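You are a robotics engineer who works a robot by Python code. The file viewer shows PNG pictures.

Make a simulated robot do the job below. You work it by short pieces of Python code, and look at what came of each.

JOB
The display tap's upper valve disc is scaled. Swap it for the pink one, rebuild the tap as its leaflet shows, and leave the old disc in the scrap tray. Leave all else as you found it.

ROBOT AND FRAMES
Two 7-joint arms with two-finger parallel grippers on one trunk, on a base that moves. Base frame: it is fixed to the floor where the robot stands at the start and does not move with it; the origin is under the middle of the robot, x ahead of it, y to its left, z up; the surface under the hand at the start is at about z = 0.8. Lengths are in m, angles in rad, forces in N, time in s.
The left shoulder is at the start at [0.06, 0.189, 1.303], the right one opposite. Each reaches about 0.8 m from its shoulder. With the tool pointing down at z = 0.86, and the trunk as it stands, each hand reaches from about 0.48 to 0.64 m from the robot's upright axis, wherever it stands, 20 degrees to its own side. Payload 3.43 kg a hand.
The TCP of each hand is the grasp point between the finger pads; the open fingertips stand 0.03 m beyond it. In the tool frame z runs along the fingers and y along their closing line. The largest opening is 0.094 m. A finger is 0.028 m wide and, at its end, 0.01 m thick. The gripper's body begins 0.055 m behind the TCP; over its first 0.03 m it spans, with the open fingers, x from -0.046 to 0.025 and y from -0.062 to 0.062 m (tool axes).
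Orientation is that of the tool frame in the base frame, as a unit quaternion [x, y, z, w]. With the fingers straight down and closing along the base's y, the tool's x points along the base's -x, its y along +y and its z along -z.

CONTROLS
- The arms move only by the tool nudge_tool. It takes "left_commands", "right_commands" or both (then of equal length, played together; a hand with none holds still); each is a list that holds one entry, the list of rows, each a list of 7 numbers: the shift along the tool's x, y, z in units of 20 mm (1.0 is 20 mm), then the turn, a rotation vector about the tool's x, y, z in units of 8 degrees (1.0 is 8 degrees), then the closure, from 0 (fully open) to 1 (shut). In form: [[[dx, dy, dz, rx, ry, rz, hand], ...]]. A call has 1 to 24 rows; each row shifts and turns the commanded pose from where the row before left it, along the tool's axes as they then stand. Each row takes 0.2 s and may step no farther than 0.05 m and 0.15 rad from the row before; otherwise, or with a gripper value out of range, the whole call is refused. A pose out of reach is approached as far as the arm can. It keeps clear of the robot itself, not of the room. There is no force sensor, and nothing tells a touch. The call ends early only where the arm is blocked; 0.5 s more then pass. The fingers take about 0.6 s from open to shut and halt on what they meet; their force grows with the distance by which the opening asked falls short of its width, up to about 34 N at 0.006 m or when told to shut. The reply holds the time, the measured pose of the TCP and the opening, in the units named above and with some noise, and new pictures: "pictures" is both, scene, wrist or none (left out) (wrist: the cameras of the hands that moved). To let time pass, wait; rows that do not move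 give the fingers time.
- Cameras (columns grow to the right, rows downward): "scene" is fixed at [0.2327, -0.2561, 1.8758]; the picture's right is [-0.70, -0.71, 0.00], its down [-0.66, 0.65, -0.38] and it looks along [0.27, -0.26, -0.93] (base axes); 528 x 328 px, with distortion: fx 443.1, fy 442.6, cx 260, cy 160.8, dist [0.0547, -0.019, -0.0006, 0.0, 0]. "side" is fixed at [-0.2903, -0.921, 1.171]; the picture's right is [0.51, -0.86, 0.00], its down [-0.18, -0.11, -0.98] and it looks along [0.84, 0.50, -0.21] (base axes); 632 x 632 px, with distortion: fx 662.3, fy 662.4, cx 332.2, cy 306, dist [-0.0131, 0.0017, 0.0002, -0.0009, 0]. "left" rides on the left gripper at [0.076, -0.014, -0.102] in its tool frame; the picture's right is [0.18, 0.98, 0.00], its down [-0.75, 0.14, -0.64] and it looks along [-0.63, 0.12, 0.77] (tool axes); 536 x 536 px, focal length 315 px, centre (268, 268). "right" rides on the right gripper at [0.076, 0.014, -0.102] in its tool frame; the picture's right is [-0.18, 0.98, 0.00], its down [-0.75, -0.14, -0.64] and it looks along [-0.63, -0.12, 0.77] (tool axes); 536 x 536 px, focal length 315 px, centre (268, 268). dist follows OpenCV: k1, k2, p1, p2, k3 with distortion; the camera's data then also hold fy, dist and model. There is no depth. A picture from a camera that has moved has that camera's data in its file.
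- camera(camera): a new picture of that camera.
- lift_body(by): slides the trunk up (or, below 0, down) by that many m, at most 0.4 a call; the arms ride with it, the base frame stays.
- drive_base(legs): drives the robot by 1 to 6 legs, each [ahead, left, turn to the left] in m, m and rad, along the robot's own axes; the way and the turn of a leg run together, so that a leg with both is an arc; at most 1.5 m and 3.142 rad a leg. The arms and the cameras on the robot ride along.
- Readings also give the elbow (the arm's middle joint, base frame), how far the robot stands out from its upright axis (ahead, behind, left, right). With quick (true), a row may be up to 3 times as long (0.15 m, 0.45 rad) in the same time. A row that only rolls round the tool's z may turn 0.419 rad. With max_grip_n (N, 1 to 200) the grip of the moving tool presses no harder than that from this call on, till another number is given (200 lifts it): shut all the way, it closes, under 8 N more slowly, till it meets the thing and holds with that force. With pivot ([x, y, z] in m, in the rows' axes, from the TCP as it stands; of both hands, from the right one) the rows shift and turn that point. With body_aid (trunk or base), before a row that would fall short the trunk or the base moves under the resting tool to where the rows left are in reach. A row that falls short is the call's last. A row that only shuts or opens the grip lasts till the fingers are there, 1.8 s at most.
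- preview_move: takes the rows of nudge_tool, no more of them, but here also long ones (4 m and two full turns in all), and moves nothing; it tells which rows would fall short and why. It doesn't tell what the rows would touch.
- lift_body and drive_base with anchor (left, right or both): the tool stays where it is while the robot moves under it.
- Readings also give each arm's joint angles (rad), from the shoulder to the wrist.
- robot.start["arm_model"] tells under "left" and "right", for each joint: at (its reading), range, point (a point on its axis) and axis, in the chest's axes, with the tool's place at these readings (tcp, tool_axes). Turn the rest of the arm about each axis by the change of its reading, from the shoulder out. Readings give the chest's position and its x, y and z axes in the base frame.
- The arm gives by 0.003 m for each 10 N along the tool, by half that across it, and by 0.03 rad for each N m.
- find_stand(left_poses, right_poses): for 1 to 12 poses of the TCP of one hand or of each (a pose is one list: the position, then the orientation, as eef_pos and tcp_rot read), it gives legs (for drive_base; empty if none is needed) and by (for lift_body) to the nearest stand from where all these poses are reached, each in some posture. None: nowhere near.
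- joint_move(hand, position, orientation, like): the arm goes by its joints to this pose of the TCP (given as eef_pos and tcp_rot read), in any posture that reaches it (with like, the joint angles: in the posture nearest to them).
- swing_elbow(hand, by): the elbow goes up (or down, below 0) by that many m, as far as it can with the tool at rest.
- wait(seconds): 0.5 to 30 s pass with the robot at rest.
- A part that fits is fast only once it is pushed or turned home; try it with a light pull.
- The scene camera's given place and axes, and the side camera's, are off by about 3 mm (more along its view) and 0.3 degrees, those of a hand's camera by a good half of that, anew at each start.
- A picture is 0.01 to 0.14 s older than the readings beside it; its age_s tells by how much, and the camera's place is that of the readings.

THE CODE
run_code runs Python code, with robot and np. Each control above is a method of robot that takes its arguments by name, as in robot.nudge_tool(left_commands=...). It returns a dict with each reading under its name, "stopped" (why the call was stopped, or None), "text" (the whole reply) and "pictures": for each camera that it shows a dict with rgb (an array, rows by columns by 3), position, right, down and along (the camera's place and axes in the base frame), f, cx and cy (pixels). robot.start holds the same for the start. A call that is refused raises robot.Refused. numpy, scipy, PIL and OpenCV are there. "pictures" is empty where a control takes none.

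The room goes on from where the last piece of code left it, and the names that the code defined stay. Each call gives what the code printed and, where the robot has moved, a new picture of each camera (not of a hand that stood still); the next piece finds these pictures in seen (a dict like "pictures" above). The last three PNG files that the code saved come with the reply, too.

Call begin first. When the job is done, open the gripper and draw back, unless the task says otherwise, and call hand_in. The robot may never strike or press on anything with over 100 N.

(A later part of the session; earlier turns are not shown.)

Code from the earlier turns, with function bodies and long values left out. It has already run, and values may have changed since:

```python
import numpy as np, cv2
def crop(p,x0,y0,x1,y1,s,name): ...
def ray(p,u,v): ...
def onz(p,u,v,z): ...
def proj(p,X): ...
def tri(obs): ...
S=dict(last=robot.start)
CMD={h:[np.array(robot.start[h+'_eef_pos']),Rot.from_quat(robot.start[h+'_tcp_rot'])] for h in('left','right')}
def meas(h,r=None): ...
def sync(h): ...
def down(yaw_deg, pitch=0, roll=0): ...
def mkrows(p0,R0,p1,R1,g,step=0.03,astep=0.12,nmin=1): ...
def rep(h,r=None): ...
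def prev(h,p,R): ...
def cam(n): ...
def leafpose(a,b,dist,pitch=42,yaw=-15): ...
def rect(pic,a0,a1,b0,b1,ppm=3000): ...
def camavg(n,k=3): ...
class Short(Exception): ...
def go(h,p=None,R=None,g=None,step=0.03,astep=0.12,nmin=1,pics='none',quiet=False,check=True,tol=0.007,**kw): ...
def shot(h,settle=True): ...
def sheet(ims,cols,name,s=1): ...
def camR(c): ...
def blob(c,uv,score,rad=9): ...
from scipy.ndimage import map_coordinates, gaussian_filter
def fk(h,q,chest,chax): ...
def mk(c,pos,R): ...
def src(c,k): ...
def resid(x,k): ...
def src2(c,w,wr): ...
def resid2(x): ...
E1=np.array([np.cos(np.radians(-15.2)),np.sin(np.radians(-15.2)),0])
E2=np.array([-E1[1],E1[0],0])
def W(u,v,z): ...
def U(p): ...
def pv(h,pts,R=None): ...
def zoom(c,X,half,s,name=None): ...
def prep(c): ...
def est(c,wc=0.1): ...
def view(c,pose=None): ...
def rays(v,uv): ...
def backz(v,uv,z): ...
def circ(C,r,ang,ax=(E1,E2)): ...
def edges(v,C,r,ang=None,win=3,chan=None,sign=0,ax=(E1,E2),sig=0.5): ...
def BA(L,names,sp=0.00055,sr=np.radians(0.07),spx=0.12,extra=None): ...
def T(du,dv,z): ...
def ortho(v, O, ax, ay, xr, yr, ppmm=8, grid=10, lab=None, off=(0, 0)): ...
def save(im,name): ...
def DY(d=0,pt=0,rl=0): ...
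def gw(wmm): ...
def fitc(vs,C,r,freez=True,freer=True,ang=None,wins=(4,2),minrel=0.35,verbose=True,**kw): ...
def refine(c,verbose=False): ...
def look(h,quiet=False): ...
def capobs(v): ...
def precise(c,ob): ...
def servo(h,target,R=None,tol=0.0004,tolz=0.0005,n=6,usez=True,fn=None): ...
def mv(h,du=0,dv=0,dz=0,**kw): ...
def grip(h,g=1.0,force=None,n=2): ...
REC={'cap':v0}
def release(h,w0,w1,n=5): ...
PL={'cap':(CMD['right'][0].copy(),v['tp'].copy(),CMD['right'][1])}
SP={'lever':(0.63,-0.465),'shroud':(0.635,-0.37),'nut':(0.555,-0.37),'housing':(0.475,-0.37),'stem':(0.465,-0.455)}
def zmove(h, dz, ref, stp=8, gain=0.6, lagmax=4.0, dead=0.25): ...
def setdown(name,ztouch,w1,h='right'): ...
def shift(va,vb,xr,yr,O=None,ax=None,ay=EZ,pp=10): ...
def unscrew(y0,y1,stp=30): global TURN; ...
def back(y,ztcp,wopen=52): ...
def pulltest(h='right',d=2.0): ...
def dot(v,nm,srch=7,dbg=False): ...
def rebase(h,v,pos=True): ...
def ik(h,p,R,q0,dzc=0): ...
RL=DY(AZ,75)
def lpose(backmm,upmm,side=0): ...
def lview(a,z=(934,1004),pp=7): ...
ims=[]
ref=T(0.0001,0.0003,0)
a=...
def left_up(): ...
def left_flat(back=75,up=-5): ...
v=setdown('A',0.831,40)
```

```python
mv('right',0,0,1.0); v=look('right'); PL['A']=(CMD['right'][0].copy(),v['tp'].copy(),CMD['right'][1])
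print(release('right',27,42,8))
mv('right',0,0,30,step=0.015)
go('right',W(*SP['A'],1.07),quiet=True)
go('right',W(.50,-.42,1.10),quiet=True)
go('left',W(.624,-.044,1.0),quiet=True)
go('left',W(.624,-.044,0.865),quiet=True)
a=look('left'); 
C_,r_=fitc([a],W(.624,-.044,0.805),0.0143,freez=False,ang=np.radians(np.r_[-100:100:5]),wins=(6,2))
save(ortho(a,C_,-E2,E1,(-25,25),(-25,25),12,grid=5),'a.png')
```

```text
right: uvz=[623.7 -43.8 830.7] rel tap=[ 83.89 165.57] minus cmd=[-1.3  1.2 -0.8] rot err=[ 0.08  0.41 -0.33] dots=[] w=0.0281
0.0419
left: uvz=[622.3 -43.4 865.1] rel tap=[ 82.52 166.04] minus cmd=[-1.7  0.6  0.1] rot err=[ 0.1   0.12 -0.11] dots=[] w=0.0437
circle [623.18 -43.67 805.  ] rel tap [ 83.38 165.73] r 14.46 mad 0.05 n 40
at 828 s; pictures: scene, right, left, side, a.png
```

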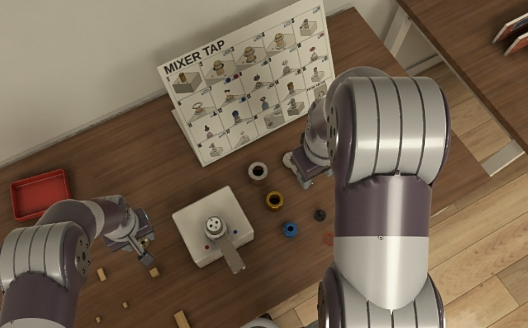

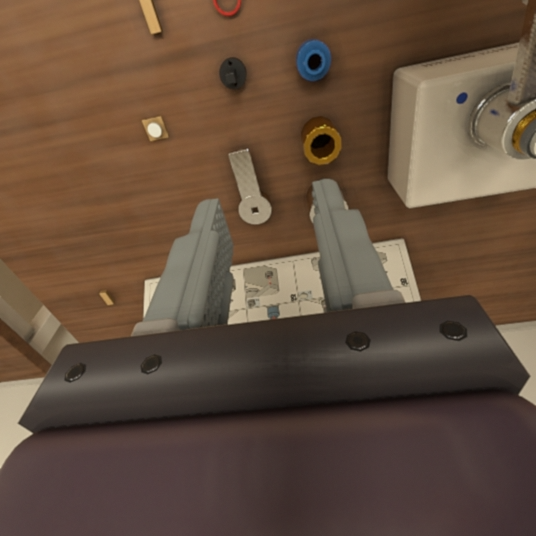

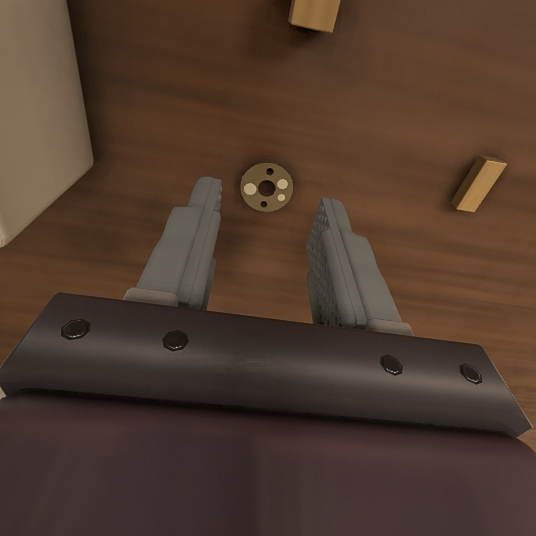

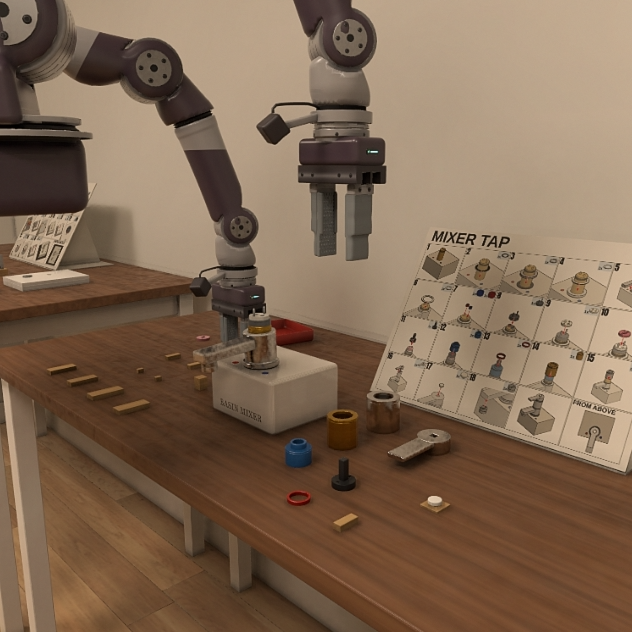

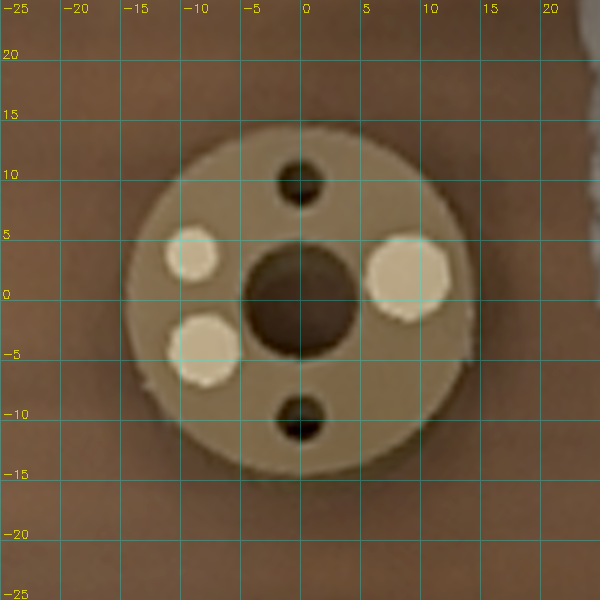

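```python
go('left',C_*[1,1,0]+[0,0,0.836],step=0.008,quiet=True)
a=servo('left',C_*[1,1,0]+[0,0,0.8312],tol=0.0008,tolz=0.0005,n=5)
print(grip('left',1.0,12,6)); a=look('left')
mv('left',0,0,25,step=0.008); a=look('left')
go('left',W(.63,.05,1.0),quiet=True)
go('left',W(.68,.13,0.97),quiet=True)
a=look('left'); print(S['last']['left_gripper_width'])
r=robot.drive_base(legs=[[0.12,0,0]]); S['last']=r; print(r['text']); sync('left'); sync('right')
a=look('left')
```

```text
left servo 3: err=[-0.18 -0.21  0.5 ] uvz=[623.  -43.9 831.7] minus cmd=[-1.   1.5  0.3] rot err=[ 0.02  0.04 -0.12] dots=[] w=0.0437
0.0279
left: uvz=[623.6 -44.1 831.8] rel tap=[ 83.85 165.27] minus cmd=[-0.3  1.2  0.4] rot err=[ 0.15 -0.02 -0.1 ] dots=[] w=0.0279
left: uvz=[623.8 -44.  857.1] rel tap=[ 83.97 165.38] minus cmd=[-0.2  1.3  0.8] rot err=[ 0.15  0.06 -0.07] dots=[] w=0.0279
left: uvz=[681.3 129.9 970.7] rel tap=[141.45 339.26] minus cmd=[ 1.3 -0.1  0.7] rot err=[-0.06 -0.19 -0.13] dots=[] w=0.0
0.0
time_s: 842.7
left_eef_pos: [0.8126, -0.087, 0.9706]
left_tcp_rot: [0.136, 0.991, 0.001, -0.001]
left_gripper_width: 0.0
left_joint angles: [0.017, 1.103, 0.173, 1.337, -0.002, 0.527, -0.024]
left_elbow: [0.6482, -0.0439, 1.3911]
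right_eef_pos: [0.4932, -0.5686, 1.0954]
right_tcp_rot: [0.137, 0.991, 0.001, -0.003]
right_gripper_width: 0.0419
right_joint angles: [0.518, 0.356, 0.468, 1.932, 0.003, 0.387, -0.51]
right_elbow: [0.3928, -0.472, 1.54]
trunk travel left (down, up): [-0.88, 0.11]
robot x, y, heading: [0.2468, -0.138, -0.263]
stands out: [0.58, 0.265, 0.261, 0.403]
chest position: [0.2498, -0.1408, 1.3084]
chest axes: [[0.9658, -0.2591, -0.0038], [0.2591, 0.9659, 0.0005], [0.0035, -0.0015, 1.0]]
left: uvz=[806.1 129.8 970.6] rel tap=[266.27 339.21] minus cmd=[-0.9  0.7  0. ] rot err=[-0.06 -0.16  0.04] dots=[] w=0.0
at 843 s; pictures: scene, right, left, side
```

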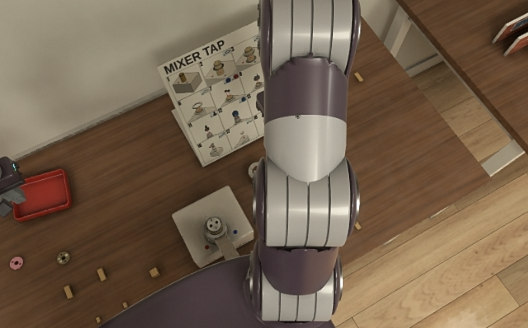

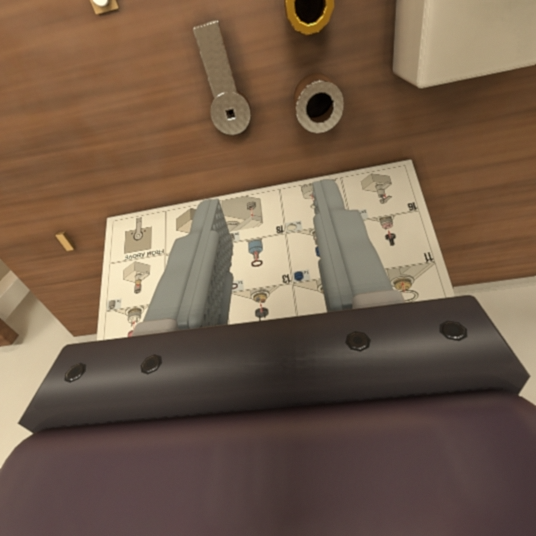

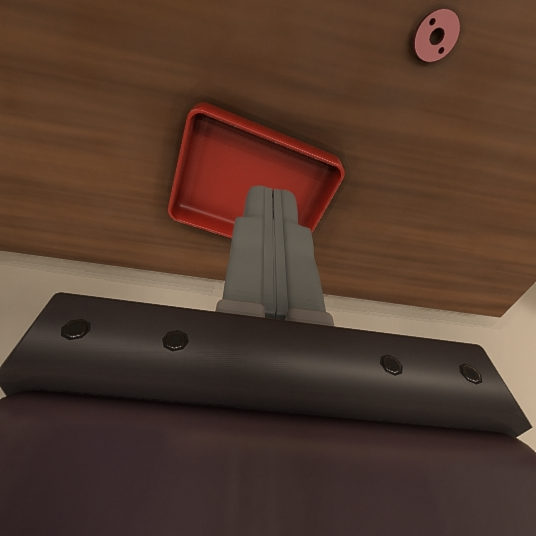

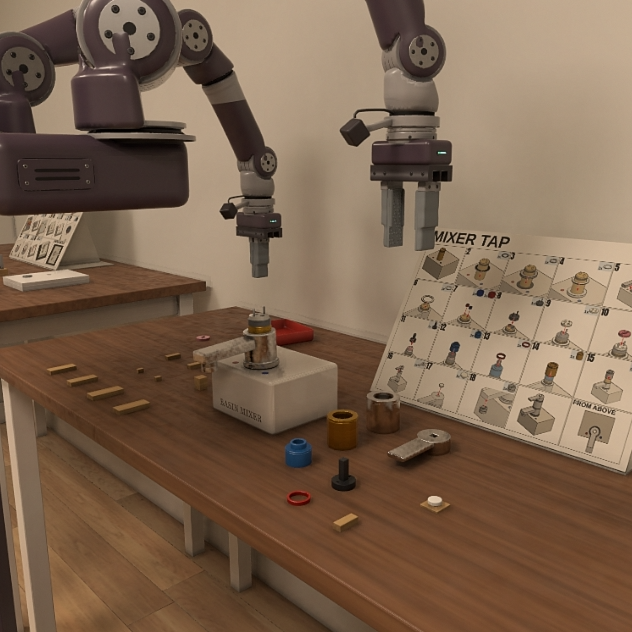

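```python
sc=cam('scene'); X=onz(sc,64,257.5,0.805); print(U(X))
go('left',X*[1,1,0]+[0,0,0.95],DY(0),g=gw(44),quiet=True)
go('left',X*[1,1,0]+[0,0,0.87],quiet=True)
a=look('left')
save(ortho(a,X,-E2,E1,(-40,40),(-40,40),9,grid=10),'a.png')
```

```text
[0.6826 0.1278 0.805 ]
left: uvz=[680.8 129.3 868.3] rel tap=[141.03 338.67] minus cmd=[-1.8  1.5 -1.7] rot err=[ 0.11  0.05 -0.17] dots=[] w=0.044
at 846 s; pictures: scene, left, side, a.png
```

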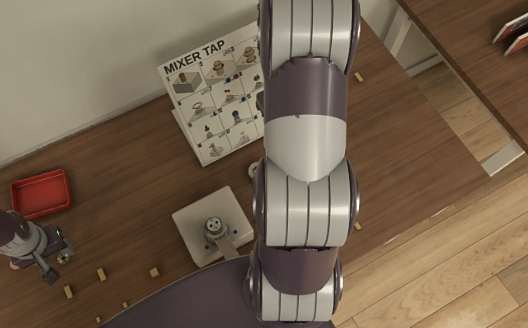

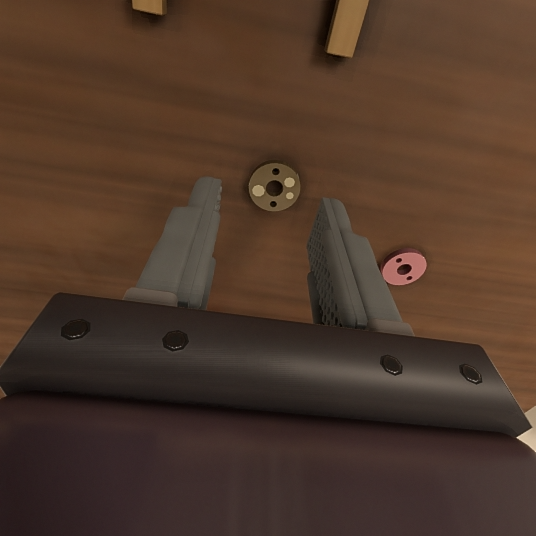

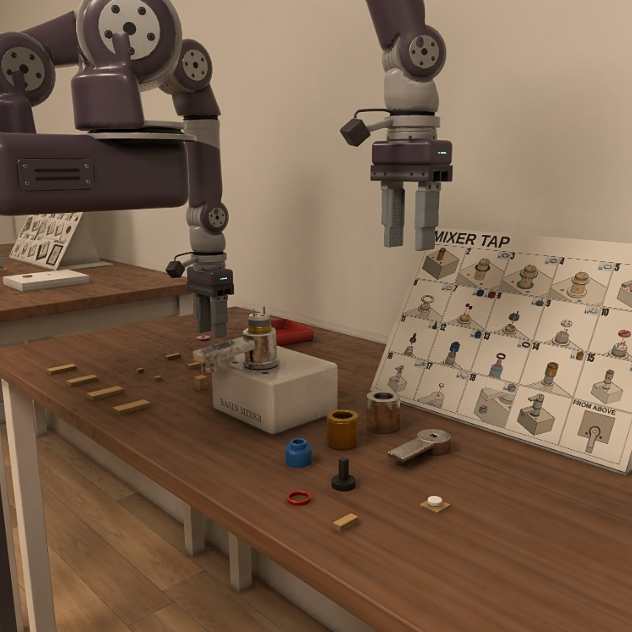

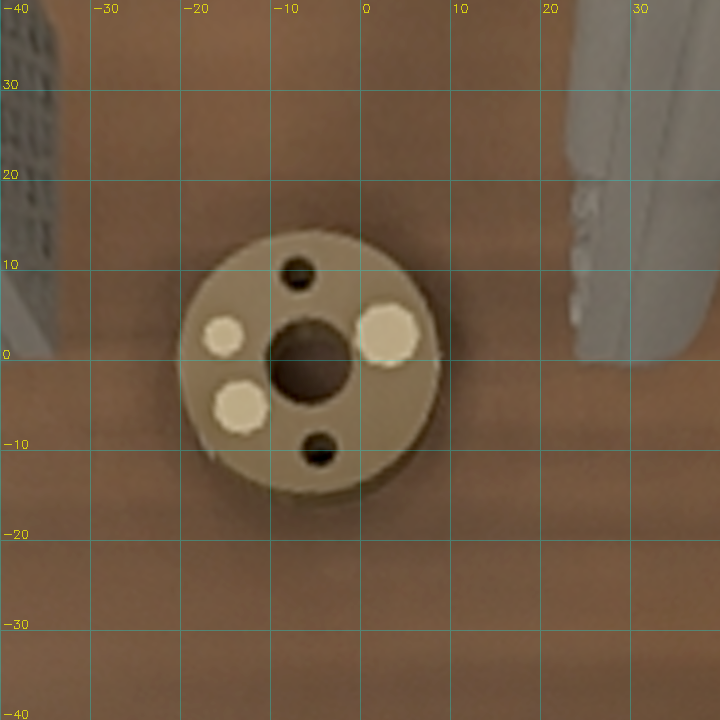

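```python
C_,r_=fitc([a],X+W(-0.0002,0.0057,0),0.0143,freez=False,ang=np.radians(np.r_[-100:100:5]),wins=(4,2))
go('left',C_*[1,1,0]+[0,0,0.836],step=0.008,quiet=True)
a=servo('left',C_*[1,1,0]+[0,0,0.8335],tol=0.0007,tolz=0.001,n=5)
def discpx(a,C,r=0.0144):
    c2,r2=fitc([a],C,r,freez=False,ang=np.radians(np.r_[-60:60:5,120:240:5]),wins=(4,2),verbose=False); return proj(a,c2),r2
for i in range(5):
    mv('left',0,0,-1.2,step=0.002); a=look('left'); print('   ',discpx(a,C_))
```

```text
circle [682.41 133.53 805.  ] rel tap [142.61 342.93] r 14.54 mad 0.03 n 40
left servo 1: err=[0.6  0.02 0.  ] uvz=[683.  133.6 833.5] minus cmd=[ 0.2  1.3 -0.9] rot err=[ 0.11  0.03 -0.19] dots=[] w=0.044
left: uvz=[682.8 132.8 831.2] rel tap=[142.96 342.22] minus cmd=[-0.   0.6 -2. ] rot err=[ 0.11  0.03 -0.15] dots=[] w=0.044
    (array([269.5509, 219.3794]), np.float64(0.014524339098928193))
left: uvz=[682.8 132.6 831. ] rel tap=[143.01 342.  ] minus cmd=[ 0.   0.4 -1. ] rot err=[ 0.1   0.05 -0.12] dots=[] w=0.044
    (array([269.3401, 220.1512]), np.float64(0.014580607194460159))
left: uvz=[681.8 133.3 829.9] rel tap=[142.05 342.69] minus cmd=[-0.9  1.1 -0.9] rot err=[ 0.09 -0.02 -0.16] dots=[] w=0.0438
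    (array([268.477 , 222.9033]), np.float64(0.014536527586004088))
left: uvz=[681.8 133.4 829.7] rel tap=[141.95 342.83] minus cmd=[-1.   1.2  0.1] rot err=[ 0.08  0.01 -0.16] dots=[] w=0.0439
    (array([268.5345, 222.8983]), np.float64(0.01451227347341932))
left: uvz=[681.6 133.6 829.5] rel tap=[141.75 342.96] minus cmd=[-1.2  1.3  1.1] rot err=[ 0.07  0.02 -0.11] dots=[] w=0.0439
    (array([268.6068, 222.9178]), np.float64(0.014493285844017403))
at 854 s; pictures: scene, left, side
```

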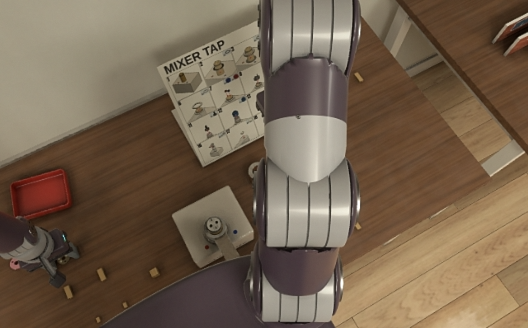

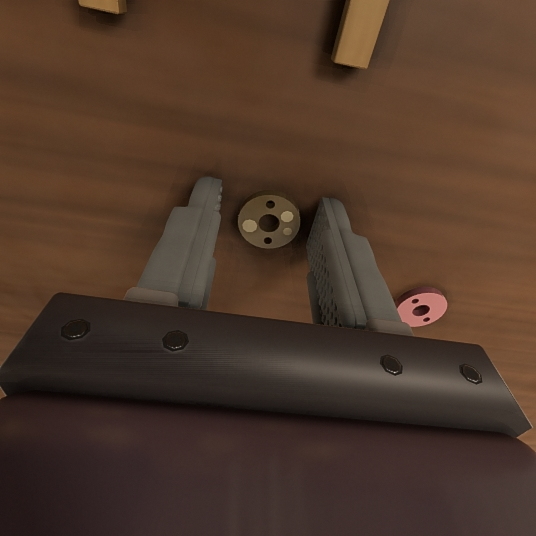

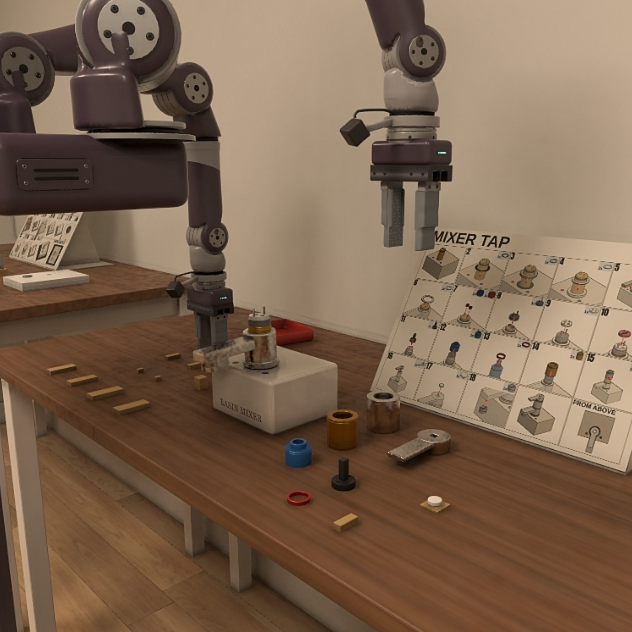

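```python
mv('left',0,0,2.2); a=look('left')
print(grip('left',1.0,16,6)); a0=look('left')
def imshift(a0,a,box):
    x0,y0,x1,y1=box; A=a0['rgb'][y0:y1,x0:x1].astype(np.float32).mean(2); B=a['rgb'].astype(np.float32).mean(2)
    M=np.array([[1,0,x0],[0,1,y0]],np.float32)
    try:
        cc,M=cv2.findTransformECC(A,B,M,cv2.MOTION_TRANSLATION,(3,100,1e-5),None,1); return np.round([M[0,2]-x0,M[1,2]-y0],2),round(cc,3)
    except cv2.error: return None
BOX=(252,200,288,246)
mv('left',0,0,6,step=0.003)
for i in range(4):
    robot.wait(seconds=2); a=look('left',True); print(a['w'],imshift(a0,a,BOX))
sheet([x['rgb'][160:280,200:340] for x in(a0,a)],2,'a.png',5)
```

```text
left: uvz=[681.6 133.  829.7] rel tap=[141.79 342.42] minus cmd=[-1.2  0.8 -0.9] rot err=[ 0.09 -0.02 -0.14] dots=[] w=0.0436
0.0279
left: uvz=[681.  131.2 829.9] rel tap=[141.24 340.58] minus cmd=[-1.7 -1.  -0.7] rot err=[ 0.02 -0.03  0.  ] dots=[] w=0.0279
0.0279 (array([-0.08, -0.02], dtype=float32), 0.983)
0.0279 (array([-0.07, -0.02], dtype=float32), 0.983)
0.0279 (array([-0.06, -0.01], dtype=float32), 0.983)
0.0279 (array([-0.07, -0.02], dtype=float32), 0.982)
at 868 s; pictures: scene, left, side, a.png
```

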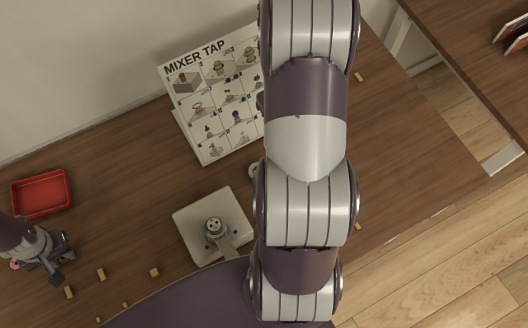

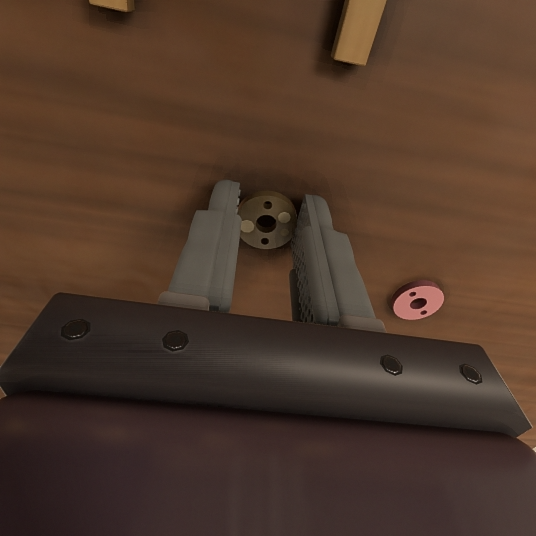

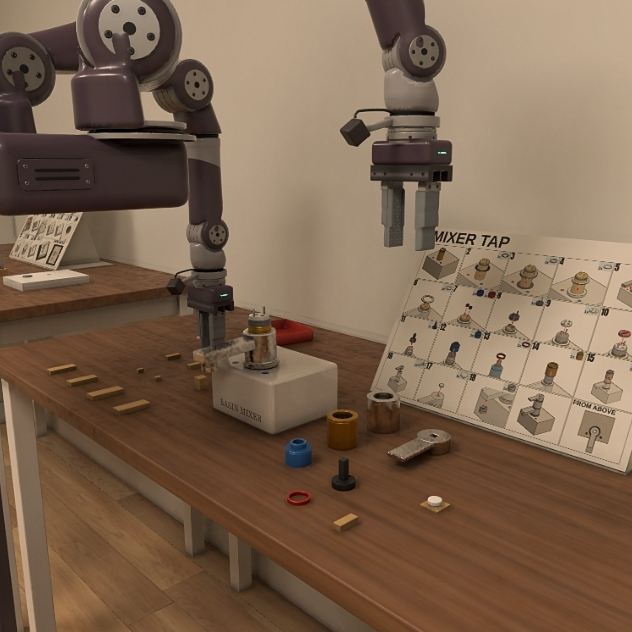

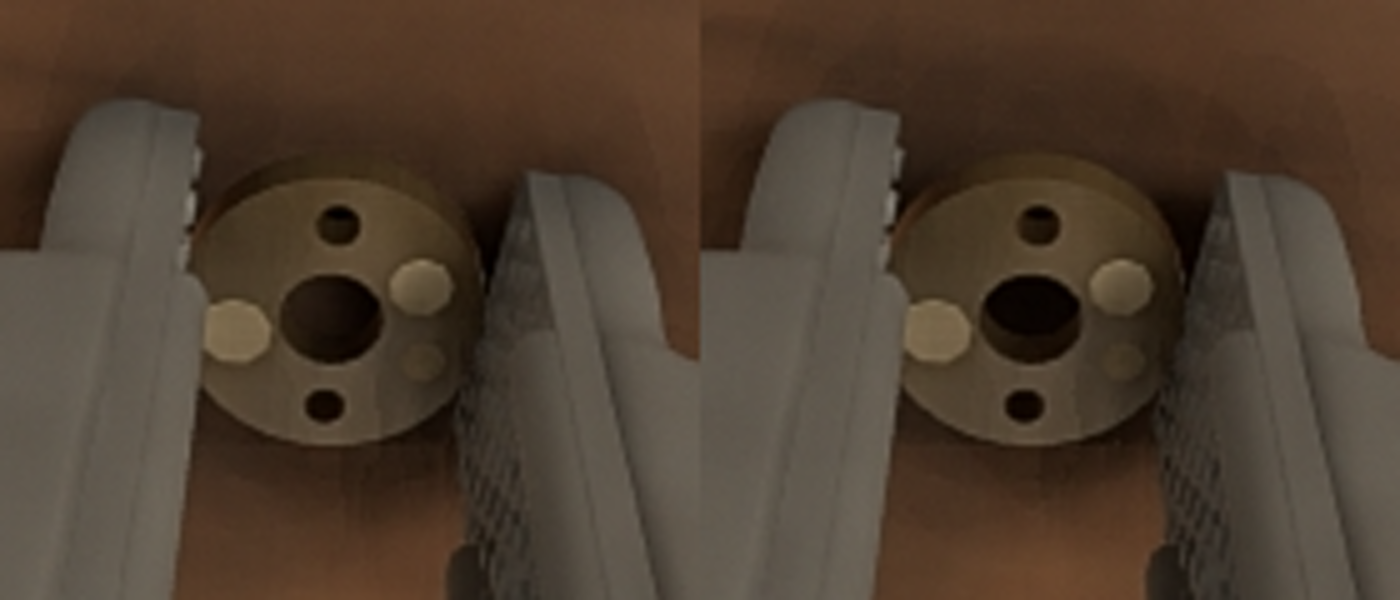

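```python
mv('left',0,0,40,step=0.008); a=look('left',True); print(a['w'],imshift(a0,a,BOX))
go('left',W(.84,.135,0.88),step=0.012,quiet=True); a=look('left'); print(a['w'],imshift(a0,a,BOX))
sc=cam('scene')
save(ortho(a,W(.85,.135,0.822),-E2,E1,(-100,100),(-80,80),4,grid=20),'a.png')
save(ortho(robot.start['pictures']['scene'],W(.85,.135,0.822),-E2,E1,(-100,100),(-80,80),4,grid=20),'b.png')
```

```text
0.0279 (array([-0.08,  0.41], dtype=float32), 0.687)
left: uvz=[837.5 136.  878.2] rel tap=[297.66 345.43] minus cmd=[-2.5  1.  -1.8] rot err=[-0.09 -0.15 -0.02] dots=[] w=0.0279
0.0279 (array([-0.06,  0.49], dtype=float32), 0.642)
at 874 s; pictures: scene, left, side, a.png, b.png
```

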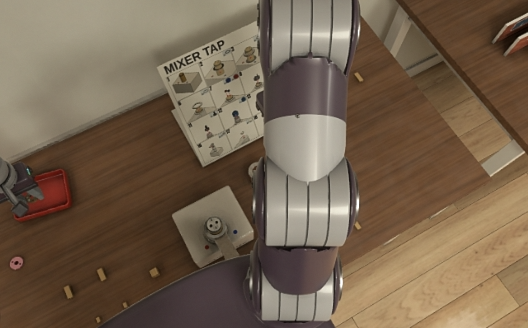

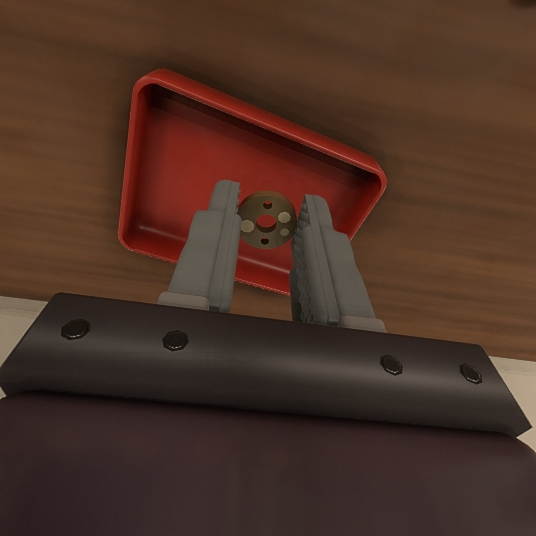

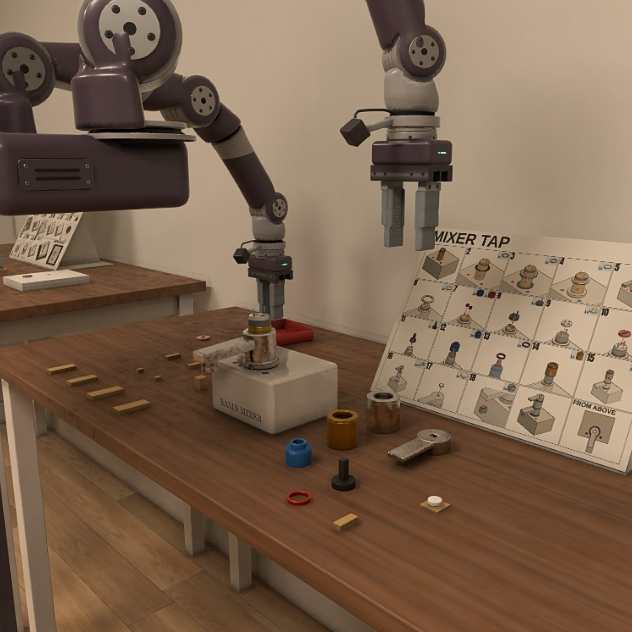

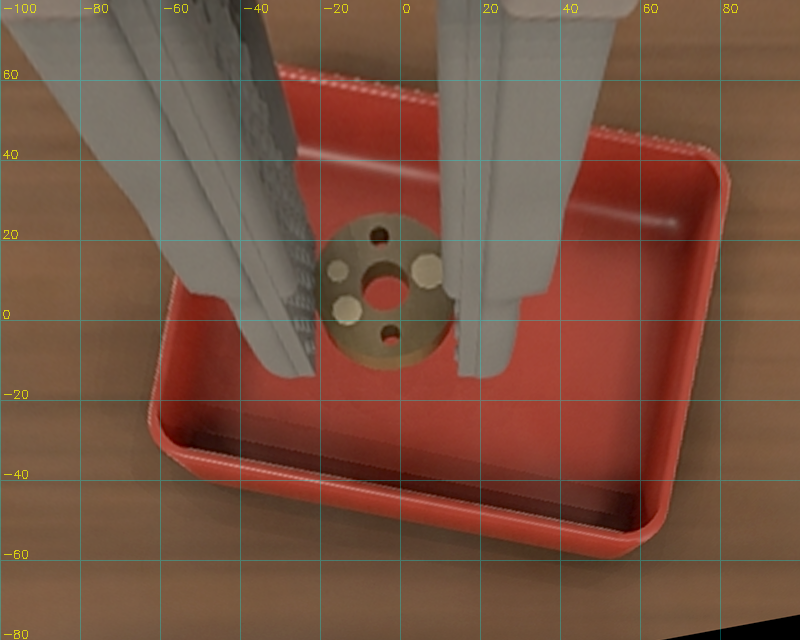

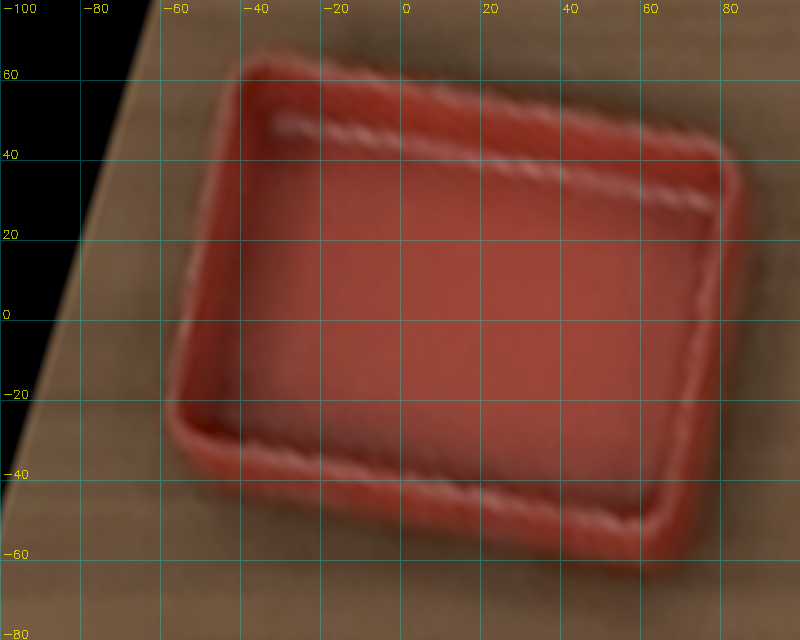

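```python
go('left',W(.852,.124,0.875),step=0.01,quiet=True)
go('left',W(.852,.124,0.841),step=0.008,quiet=True); a=look('left')
for i in range(6):
    z0=a['tp'][2]; mv('left',0,0,-1.6,step=0.002); a=look('left')
    if (a['tp']-CMD['left'][0])[2]>0.0004: break
```

```text
left: uvz=[850.7 122.9 840.7] rel tap=[310.87 332.3 ] minus cmd=[-1.3 -1.1 -0.3] rot err=[-0.14 -0.26 -0.01] dots=[] w=0.0279
left: uvz=[850.4 124.4 837.5] rel tap=[310.57 333.81] minus cmd=[-1.6  0.4 -1.9] rot err=[-0.15 -0.22 -0.02] dots=[] w=0.0279
left: uvz=[850.7 123.7 836.6] rel tap=[310.9  333.15] minus cmd=[-1.3 -0.3 -1.2] rot err=[-0.11 -0.17 -0.01] dots=[] w=0.0279
left: uvz=[851.3 124.2 834.1] rel tap=[311.55 333.63] minus cmd=[-0.7  0.2 -2.1] rot err=[-0.11 -0.16 -0.03] dots=[] w=0.0279
left: uvz=[850.5 123.9 833.5] rel tap=[310.72 333.34] minus cmd=[-1.5 -0.1 -1.1] rot err=[-0.06 -0.28 -0.08] dots=[] w=0.0279
left: uvz=[850.9 123.2 833.7] rel tap=[311.14 332.63] minus cmd=[-1.1 -0.8  0.7] rot err=[-0.03 -0.09 -0.03] dots=[] w=0.0279
at 882 s; pictures: scene, left, side
```

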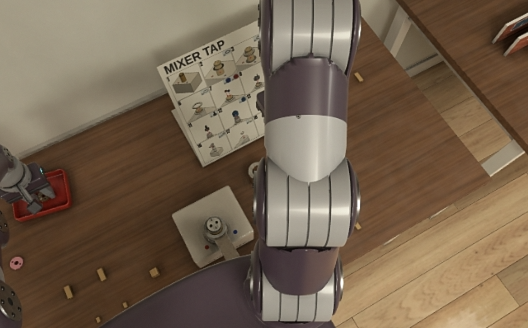

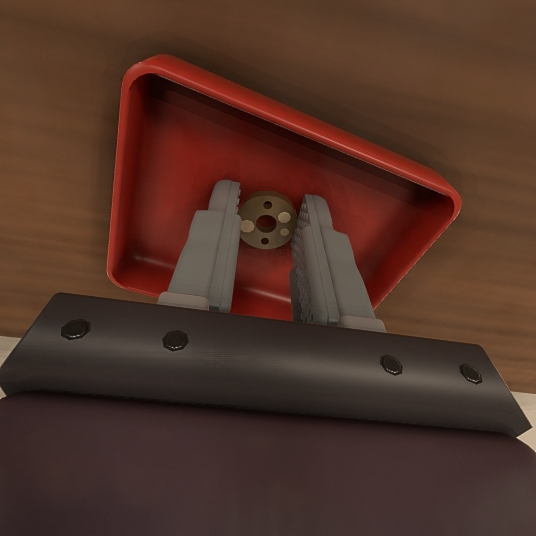

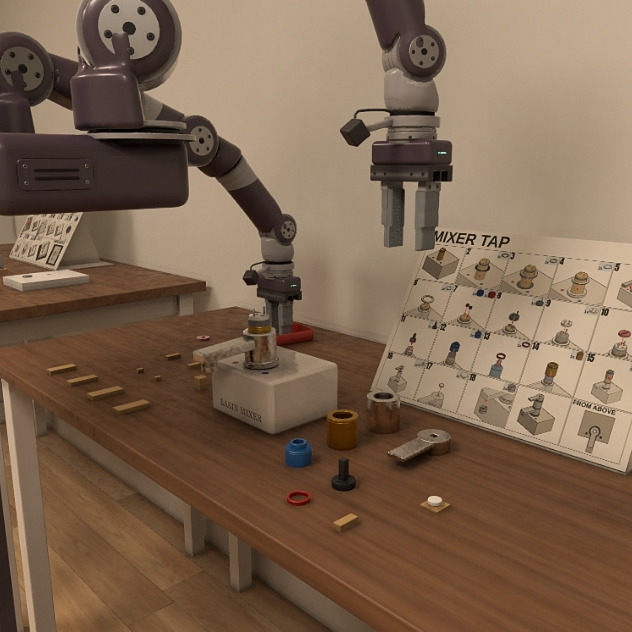

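```python
mv('left',0,0,2.2); print(release('left',27,42,8))
mv('left',0,0,55,step=0.012); a=look('left'); TRAY_L=a
zoom(a,W(.852,.124,0.806),110,4,'b.png')
go('left',W(.725,.235,0.89),quiet=True)
go('left',W(.725,.235,0.865),quiet=True,step=0.012); a=look('left')
def discpose(vs,C,z=None):
    C=np.array(C,float)
    C,r=fitc(vs,C,0.0144,freez=False,wins=(6,2),chan=[1,0,0],sign=-1,verbose=False)
    v=vs[0]; ang=np.radians(np.arange(0,180,1.0)); g=gaussian_filter(v['rgb'][...,0].astype(float),1.0)
    sc_=sum(map_coordinates(g,proj(v,circ(C,0.0098,ang+k))[:,::-1].T,order=1) for k in(0,np.pi)); a0=ang[np.argmin(sc_)]
    H=[fitc(vs,circ(C,0.0098,a0+k)[0],0.002,freez=False,wins=(2,1.5),chan=[1,0,0],sign=1,verbose=False,ang=np.linspace(0,2*np.pi,20,endpoint=False)) for k in(0,np.pi)]
    d=U(H[0][0]-H[1][0]); yaw=(np.degrees(np.arctan2(d[1],d[0]))+90)%180-90; M=(H[0][0]+H[1][0])/2
    print('disc',np.round(U(C)*1000,2),'r',round(r*1000,2),'holes mid',np.round(U(M)*1000,2),'sep',round(np.hypot(*d[:2])*1000,2),'rh',[round(h[1]*1000,2) for h in H],'yaw',round(yaw,2))
    return C,yaw,M
C_,yw,M=discpose([a],W(.725,.235,0.805))
save(ortho(a,C_,-E2,E1,(-25,25),(-25,25),12,grid=5),'a.png')
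```

```text
0.0417
left: uvz=[849.  123.  889.3] rel tap=[309.18 332.38] minus cmd=[-3.  -1.  -0.9] rot err=[ 0.06 -0.02 -0.07] dots=[] w=0.0417
left: uvz=[723.7 233.8 863.5] rel tap=[183.86 443.22] minus cmd=[-1.3 -1.2 -1.5] rot err=[ 0.06 -0.02 -0.05] dots=[] w=0.0417
disc [725.47 232.94 805.  ] r 14.57 holes mid [725.5  232.92 805.  ] sep 19.59 rh [np.float64(1.95), np.float64(1.94)] yaw 46.28
at 891 s; pictures: scene, left, side, b.png, a.png
```

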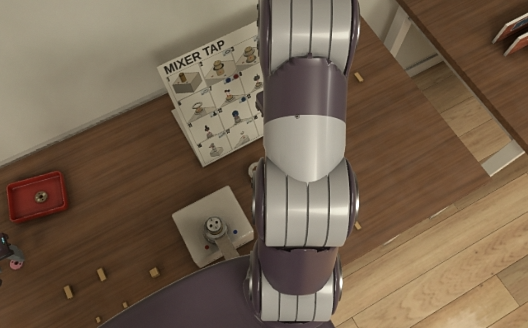

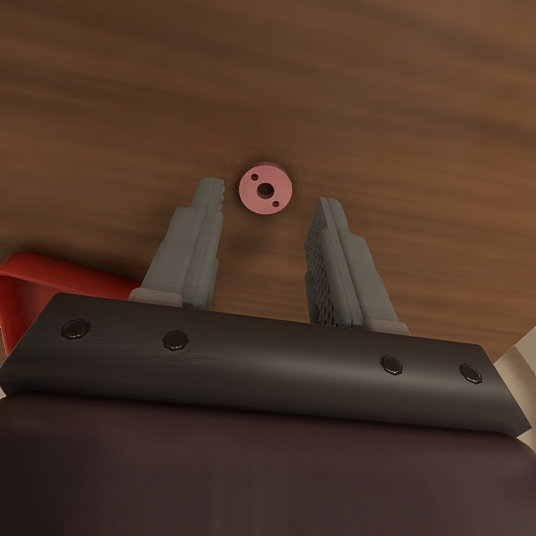

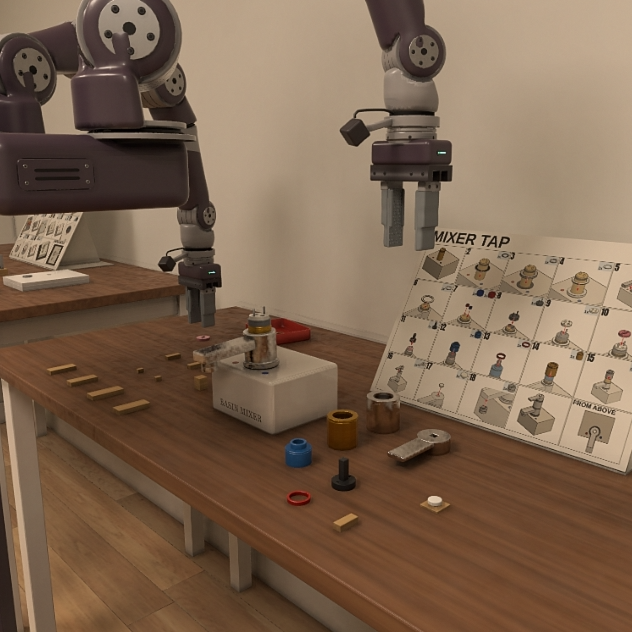

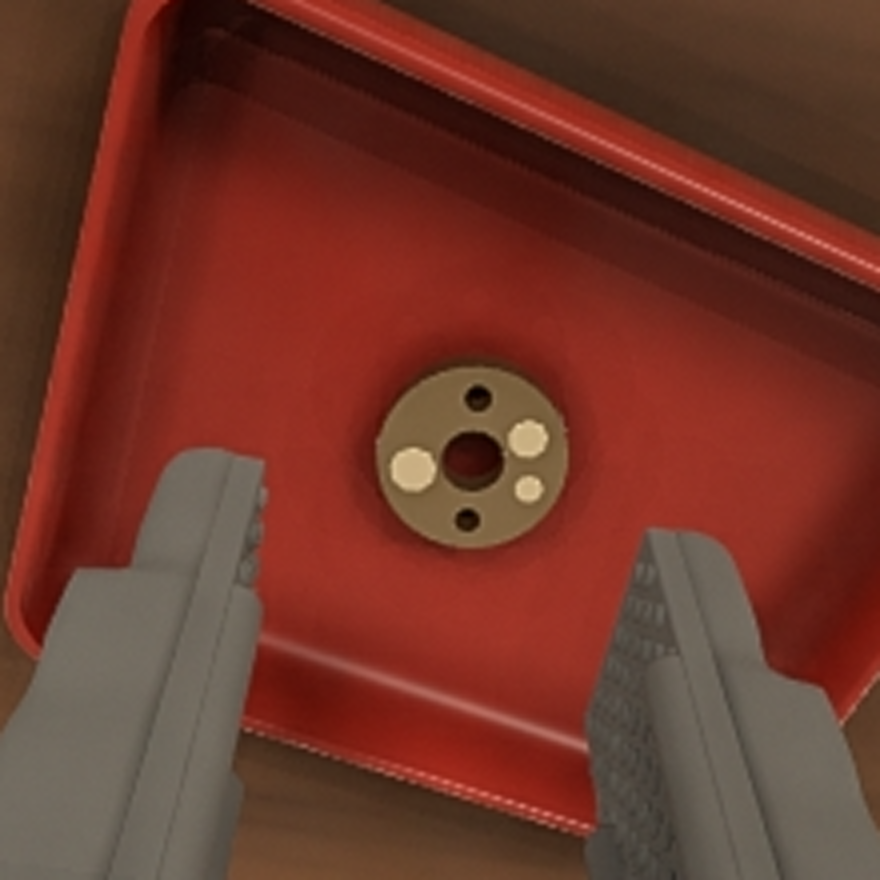

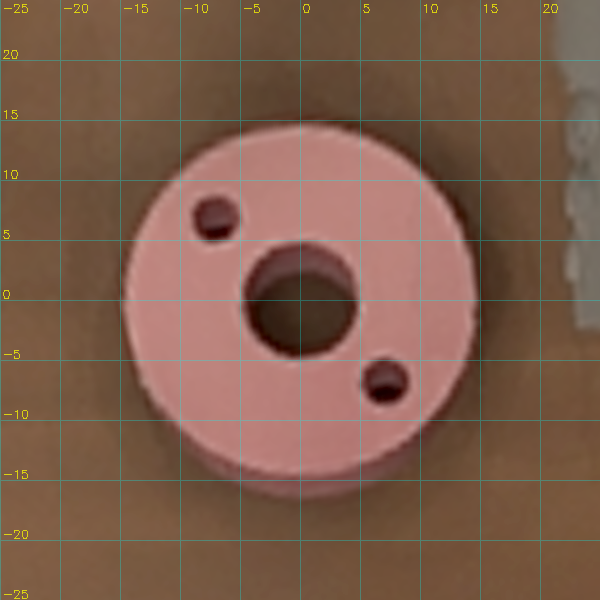

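```python
sc=cam('scene')
sheet([ortho(x,W(.85,.135,0.822),-E2,E1,(-100,100),(-80,80),2.6,grid=20) for x in(robot.start['pictures']['scene'],sc,TRAY_L)],3,'a.png')
```

```text
at 891 s; pictures: a.png
```

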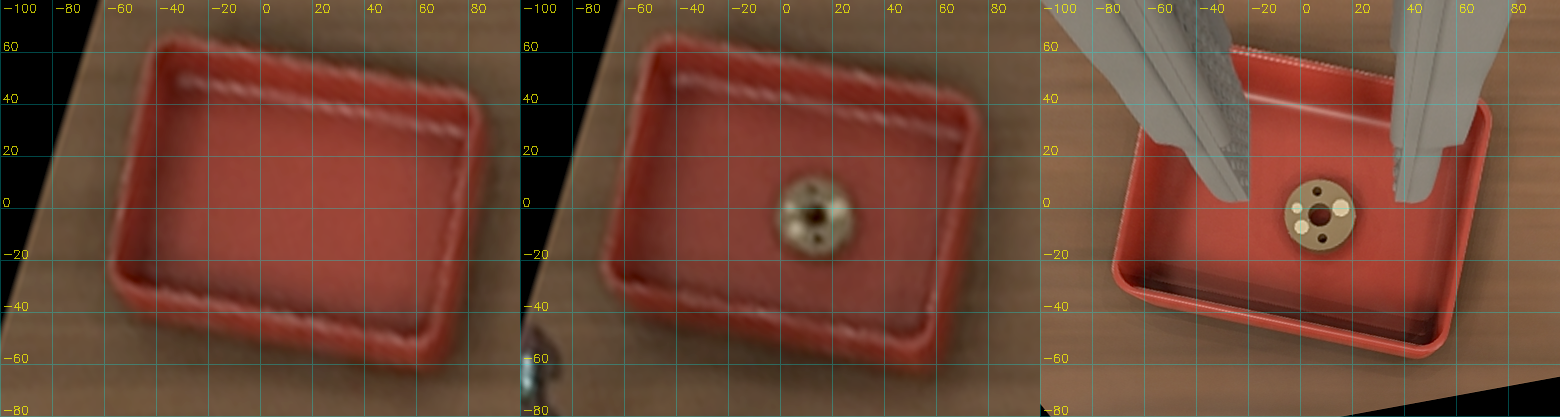

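```python
go('left',R=DY(46.3),quiet=True); a=look('left'); C_,yw,M=discpose([a],C_)
go('left',C_*[1,1,0]+[0,0,0.837],step=0.008,quiet=True)
a=servo('left',C_*[1,1,0]+[0,0,0.8335],tol=0.0006,tolz=0.001,n=5)
def touch(h,stp=1.2,n=6,zexp=None):
    v=look(h,True); l0=(v['tp']-CMD[h][0])[2]*1000; zs=[v['tp'][2]*1000]
    for i in range(n):
        mv(h,0,0,-stp,step=0.002); v=look(h); zs.append(v['tp'][2]*1000)
        if len(zs)>2 and zs[-3]-zs[-1]<0.45*stp*2*0.8: break
    return v
a=touch('left')
lag=(a['tp']-CMD['left'][0])[2]*1000
mv('left',0,0,lag+1.0); a=look('left')
print(grip('left',1.0,16,6)); a0=look('left')
mv('left',0,0,6,step=0.003)
for i in range(2):
    robot.wait(seconds=2); a=look('left',True); print(a['w'],imshift(a0,a,BOX))
sheet([x['rgb'][160:280,200:340] for x in(a0,a)],2,'a.png',5)
```

```text
left: uvz=[723.1 234.6 864.4] rel tap=[183.33 444.01] minus cmd=[-1.9 -0.4 -0.6] rot err=[-0.02 -0.04  0.01] dots=[] w=0.0417
disc [726.23 233.58 805.  ] r 14.6 holes mid [726.27 233.63 805.  ] sep 19.69 rh [np.float64(1.93), np.float64(1.94)] yaw 46.22
left servo 1: err=[-0.28 -0.04 -0.73] uvz=[725.9 233.5 832.8] minus cmd=[-1.6  0.2 -1.9] rot err=[-0.04 -0.01 -0.02] dots=[] w=0.0417
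left: uvz=[725.8 234.1 832.3] rel tap=[185.98 443.53] minus cmd=[-1.7  0.8 -1.2] rot err=[-0.04  0.01 -0.02] dots=[] w=0.0417
left: uvz=[725.3 234.1 830.6] rel tap=[185.45 443.46] minus cmd=[-2.3  0.7 -1.7] rot err=[-0.01 -0.03  0.01] dots=[] w=0.0417
left: uvz=[725.  234.  829.8] rel tap=[185.24 443.43] minus cmd=[-2.5  0.7 -1.3] rot err=[-0.04  0.03 -0.01] dots=[] w=0.0417
left: uvz=[725.3 233.6 829.8] rel tap=[185.47 442.98] minus cmd=[-2.2  0.2 -0.1] rot err=[-0.03  0.    0.03] dots=[] w=0.0415
left: uvz=[725.4 233.3 829.9] rel tap=[185.61 442.7 ] minus cmd=[-2.1 -0.  -0.8] rot err=[ 0.06 -0.03 -0.02] dots=[] w=0.0416
0.0276
left: uvz=[725.2 233.6 830.1] rel tap=[185.35 443.03] minus cmd=[-2.4  0.3 -0.7] rot err=[-0.18 -0.07  0.16] dots=[] w=0.0276
0.0276 (array([-0.02, -0.04], dtype=float32), 0.989)
0.0276 (array([-0.04, -0.05], dtype=float32), 0.989)
at 909 s; pictures: scene, left, side, a.png
```

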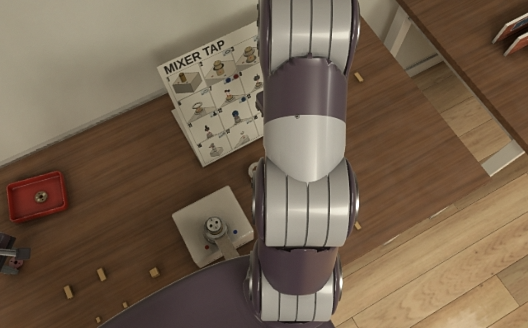

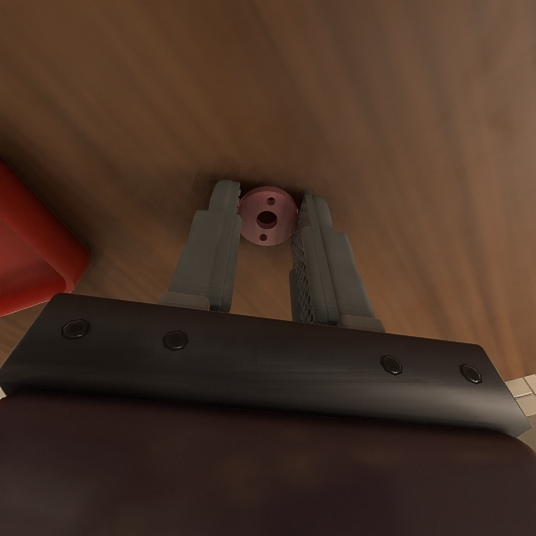

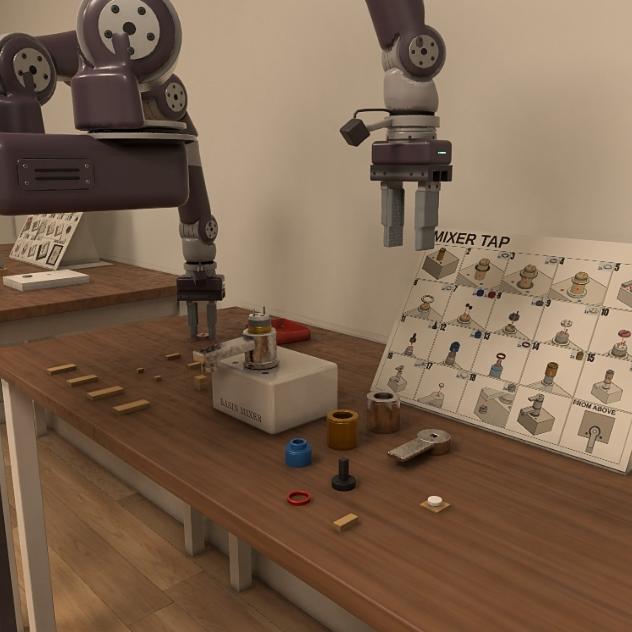

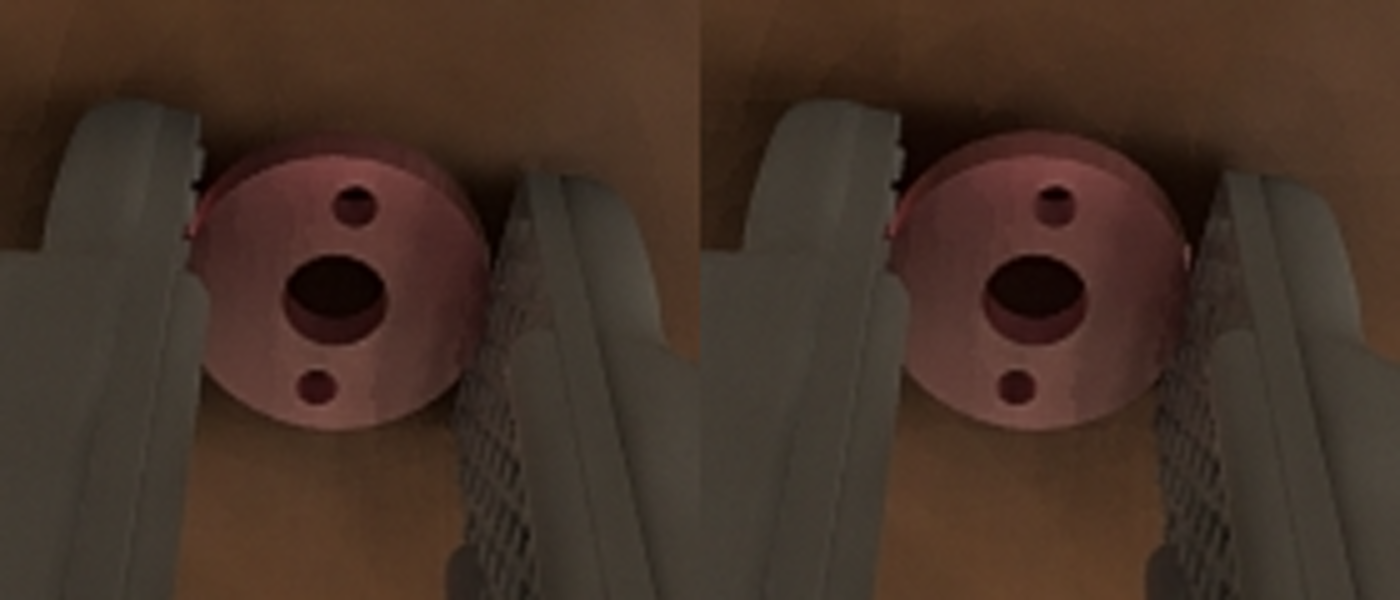

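```python
mv('left',0,0,25,step=0.008)
go('left',W(.69,.10,0.862),DY(0),step=0.012,astep=0.08,quiet=True); print(S['last']['left_gripper_width'])
go('left',W(*SP['A'],0.862),step=0.012,quiet=True); a=look('left'); print(imshift(a0,a,BOX))
go('left',W(*SP['A'],0.834),step=0.006,quiet=True)
a=touch('left')
lag=(a['tp']-CMD['left'][0])[2]*1000
mv('left',0,0,lag+1.6); a=look('left')
print(release('left',27,42,8))
mv('left',0,0,35,step=0.01); a=look('left')
C_,yw,M=discpose([a],W(*SP['A'],0.805))
go('left',W(.62,.05,1.0),quiet=True); go('left',W(.66,.12,1.08),quiet=True)
r=robot.drive_base(legs=[[-0.12,0,0]]); S['last']=r; print(r['robot x, y, heading']); sync('left'); sync('right')
```

```text
0.0276
left: uvz=[624.6 -46.1 859.8] rel tap=[ 84.83 163.29] minus cmd=[-0.4 -1.1 -2.2] rot err=[ 0.01 -0.18  0.31] dots=[] w=0.0276
(array([-0.09,  0.24], dtype=float32), 0.777)
left: uvz=[623.9 -46.3 831.2] rel tap=[ 84.14 163.12] minus cmd=[-1.1 -1.3 -1.6] rot err=[ 0.05 -0.23  0.27] dots=[] w=0.0276
left: uvz=[624.6 -45.5 829.9] rel tap=[ 84.84 163.95] minus cmd=[-0.4 -0.5 -1.7] rot err=[ 0.05 -0.14  0.29] dots=[] w=0.0276
left: uvz=[624.4 -45.3 829.4] rel tap=[ 84.58 164.07] minus cmd=[-0.6 -0.3 -1. ] rot err=[ 0.04 -0.22  0.31] dots=[] w=0.0276
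left: uvz=[624.3 -45.7 829.5] rel tap=[ 84.52 163.73] minus cmd=[-0.7 -0.7  0.3] rot err=[-0.05 -0.19  0.24] dots=[] w=0.0276
left: uvz=[624.5 -45.9 829.7] rel tap=[ 84.66 163.53] minus cmd=[-0.5 -0.9 -1.3] rot err=[-0.04 -0.2   0.31] dots=[] w=0.0276
0.0419
left: uvz=[623.8 -45.6 864. ] rel tap=[ 83.98 163.8 ] minus cmd=[-1.2 -0.6 -2.1] rot err=[0.05 0.12 0.16] dots=[] w=0.0419
disc [623.68 -46.69 805.  ] r 14.55 holes mid [623.69 -46.66 805.  ] sep 19.66 rh [np.float64(1.92), np.float64(1.95)] yaw -0.44
[0.1323, -0.1087, -0.258]
at 935 s; pictures: scene, right, left, side
```

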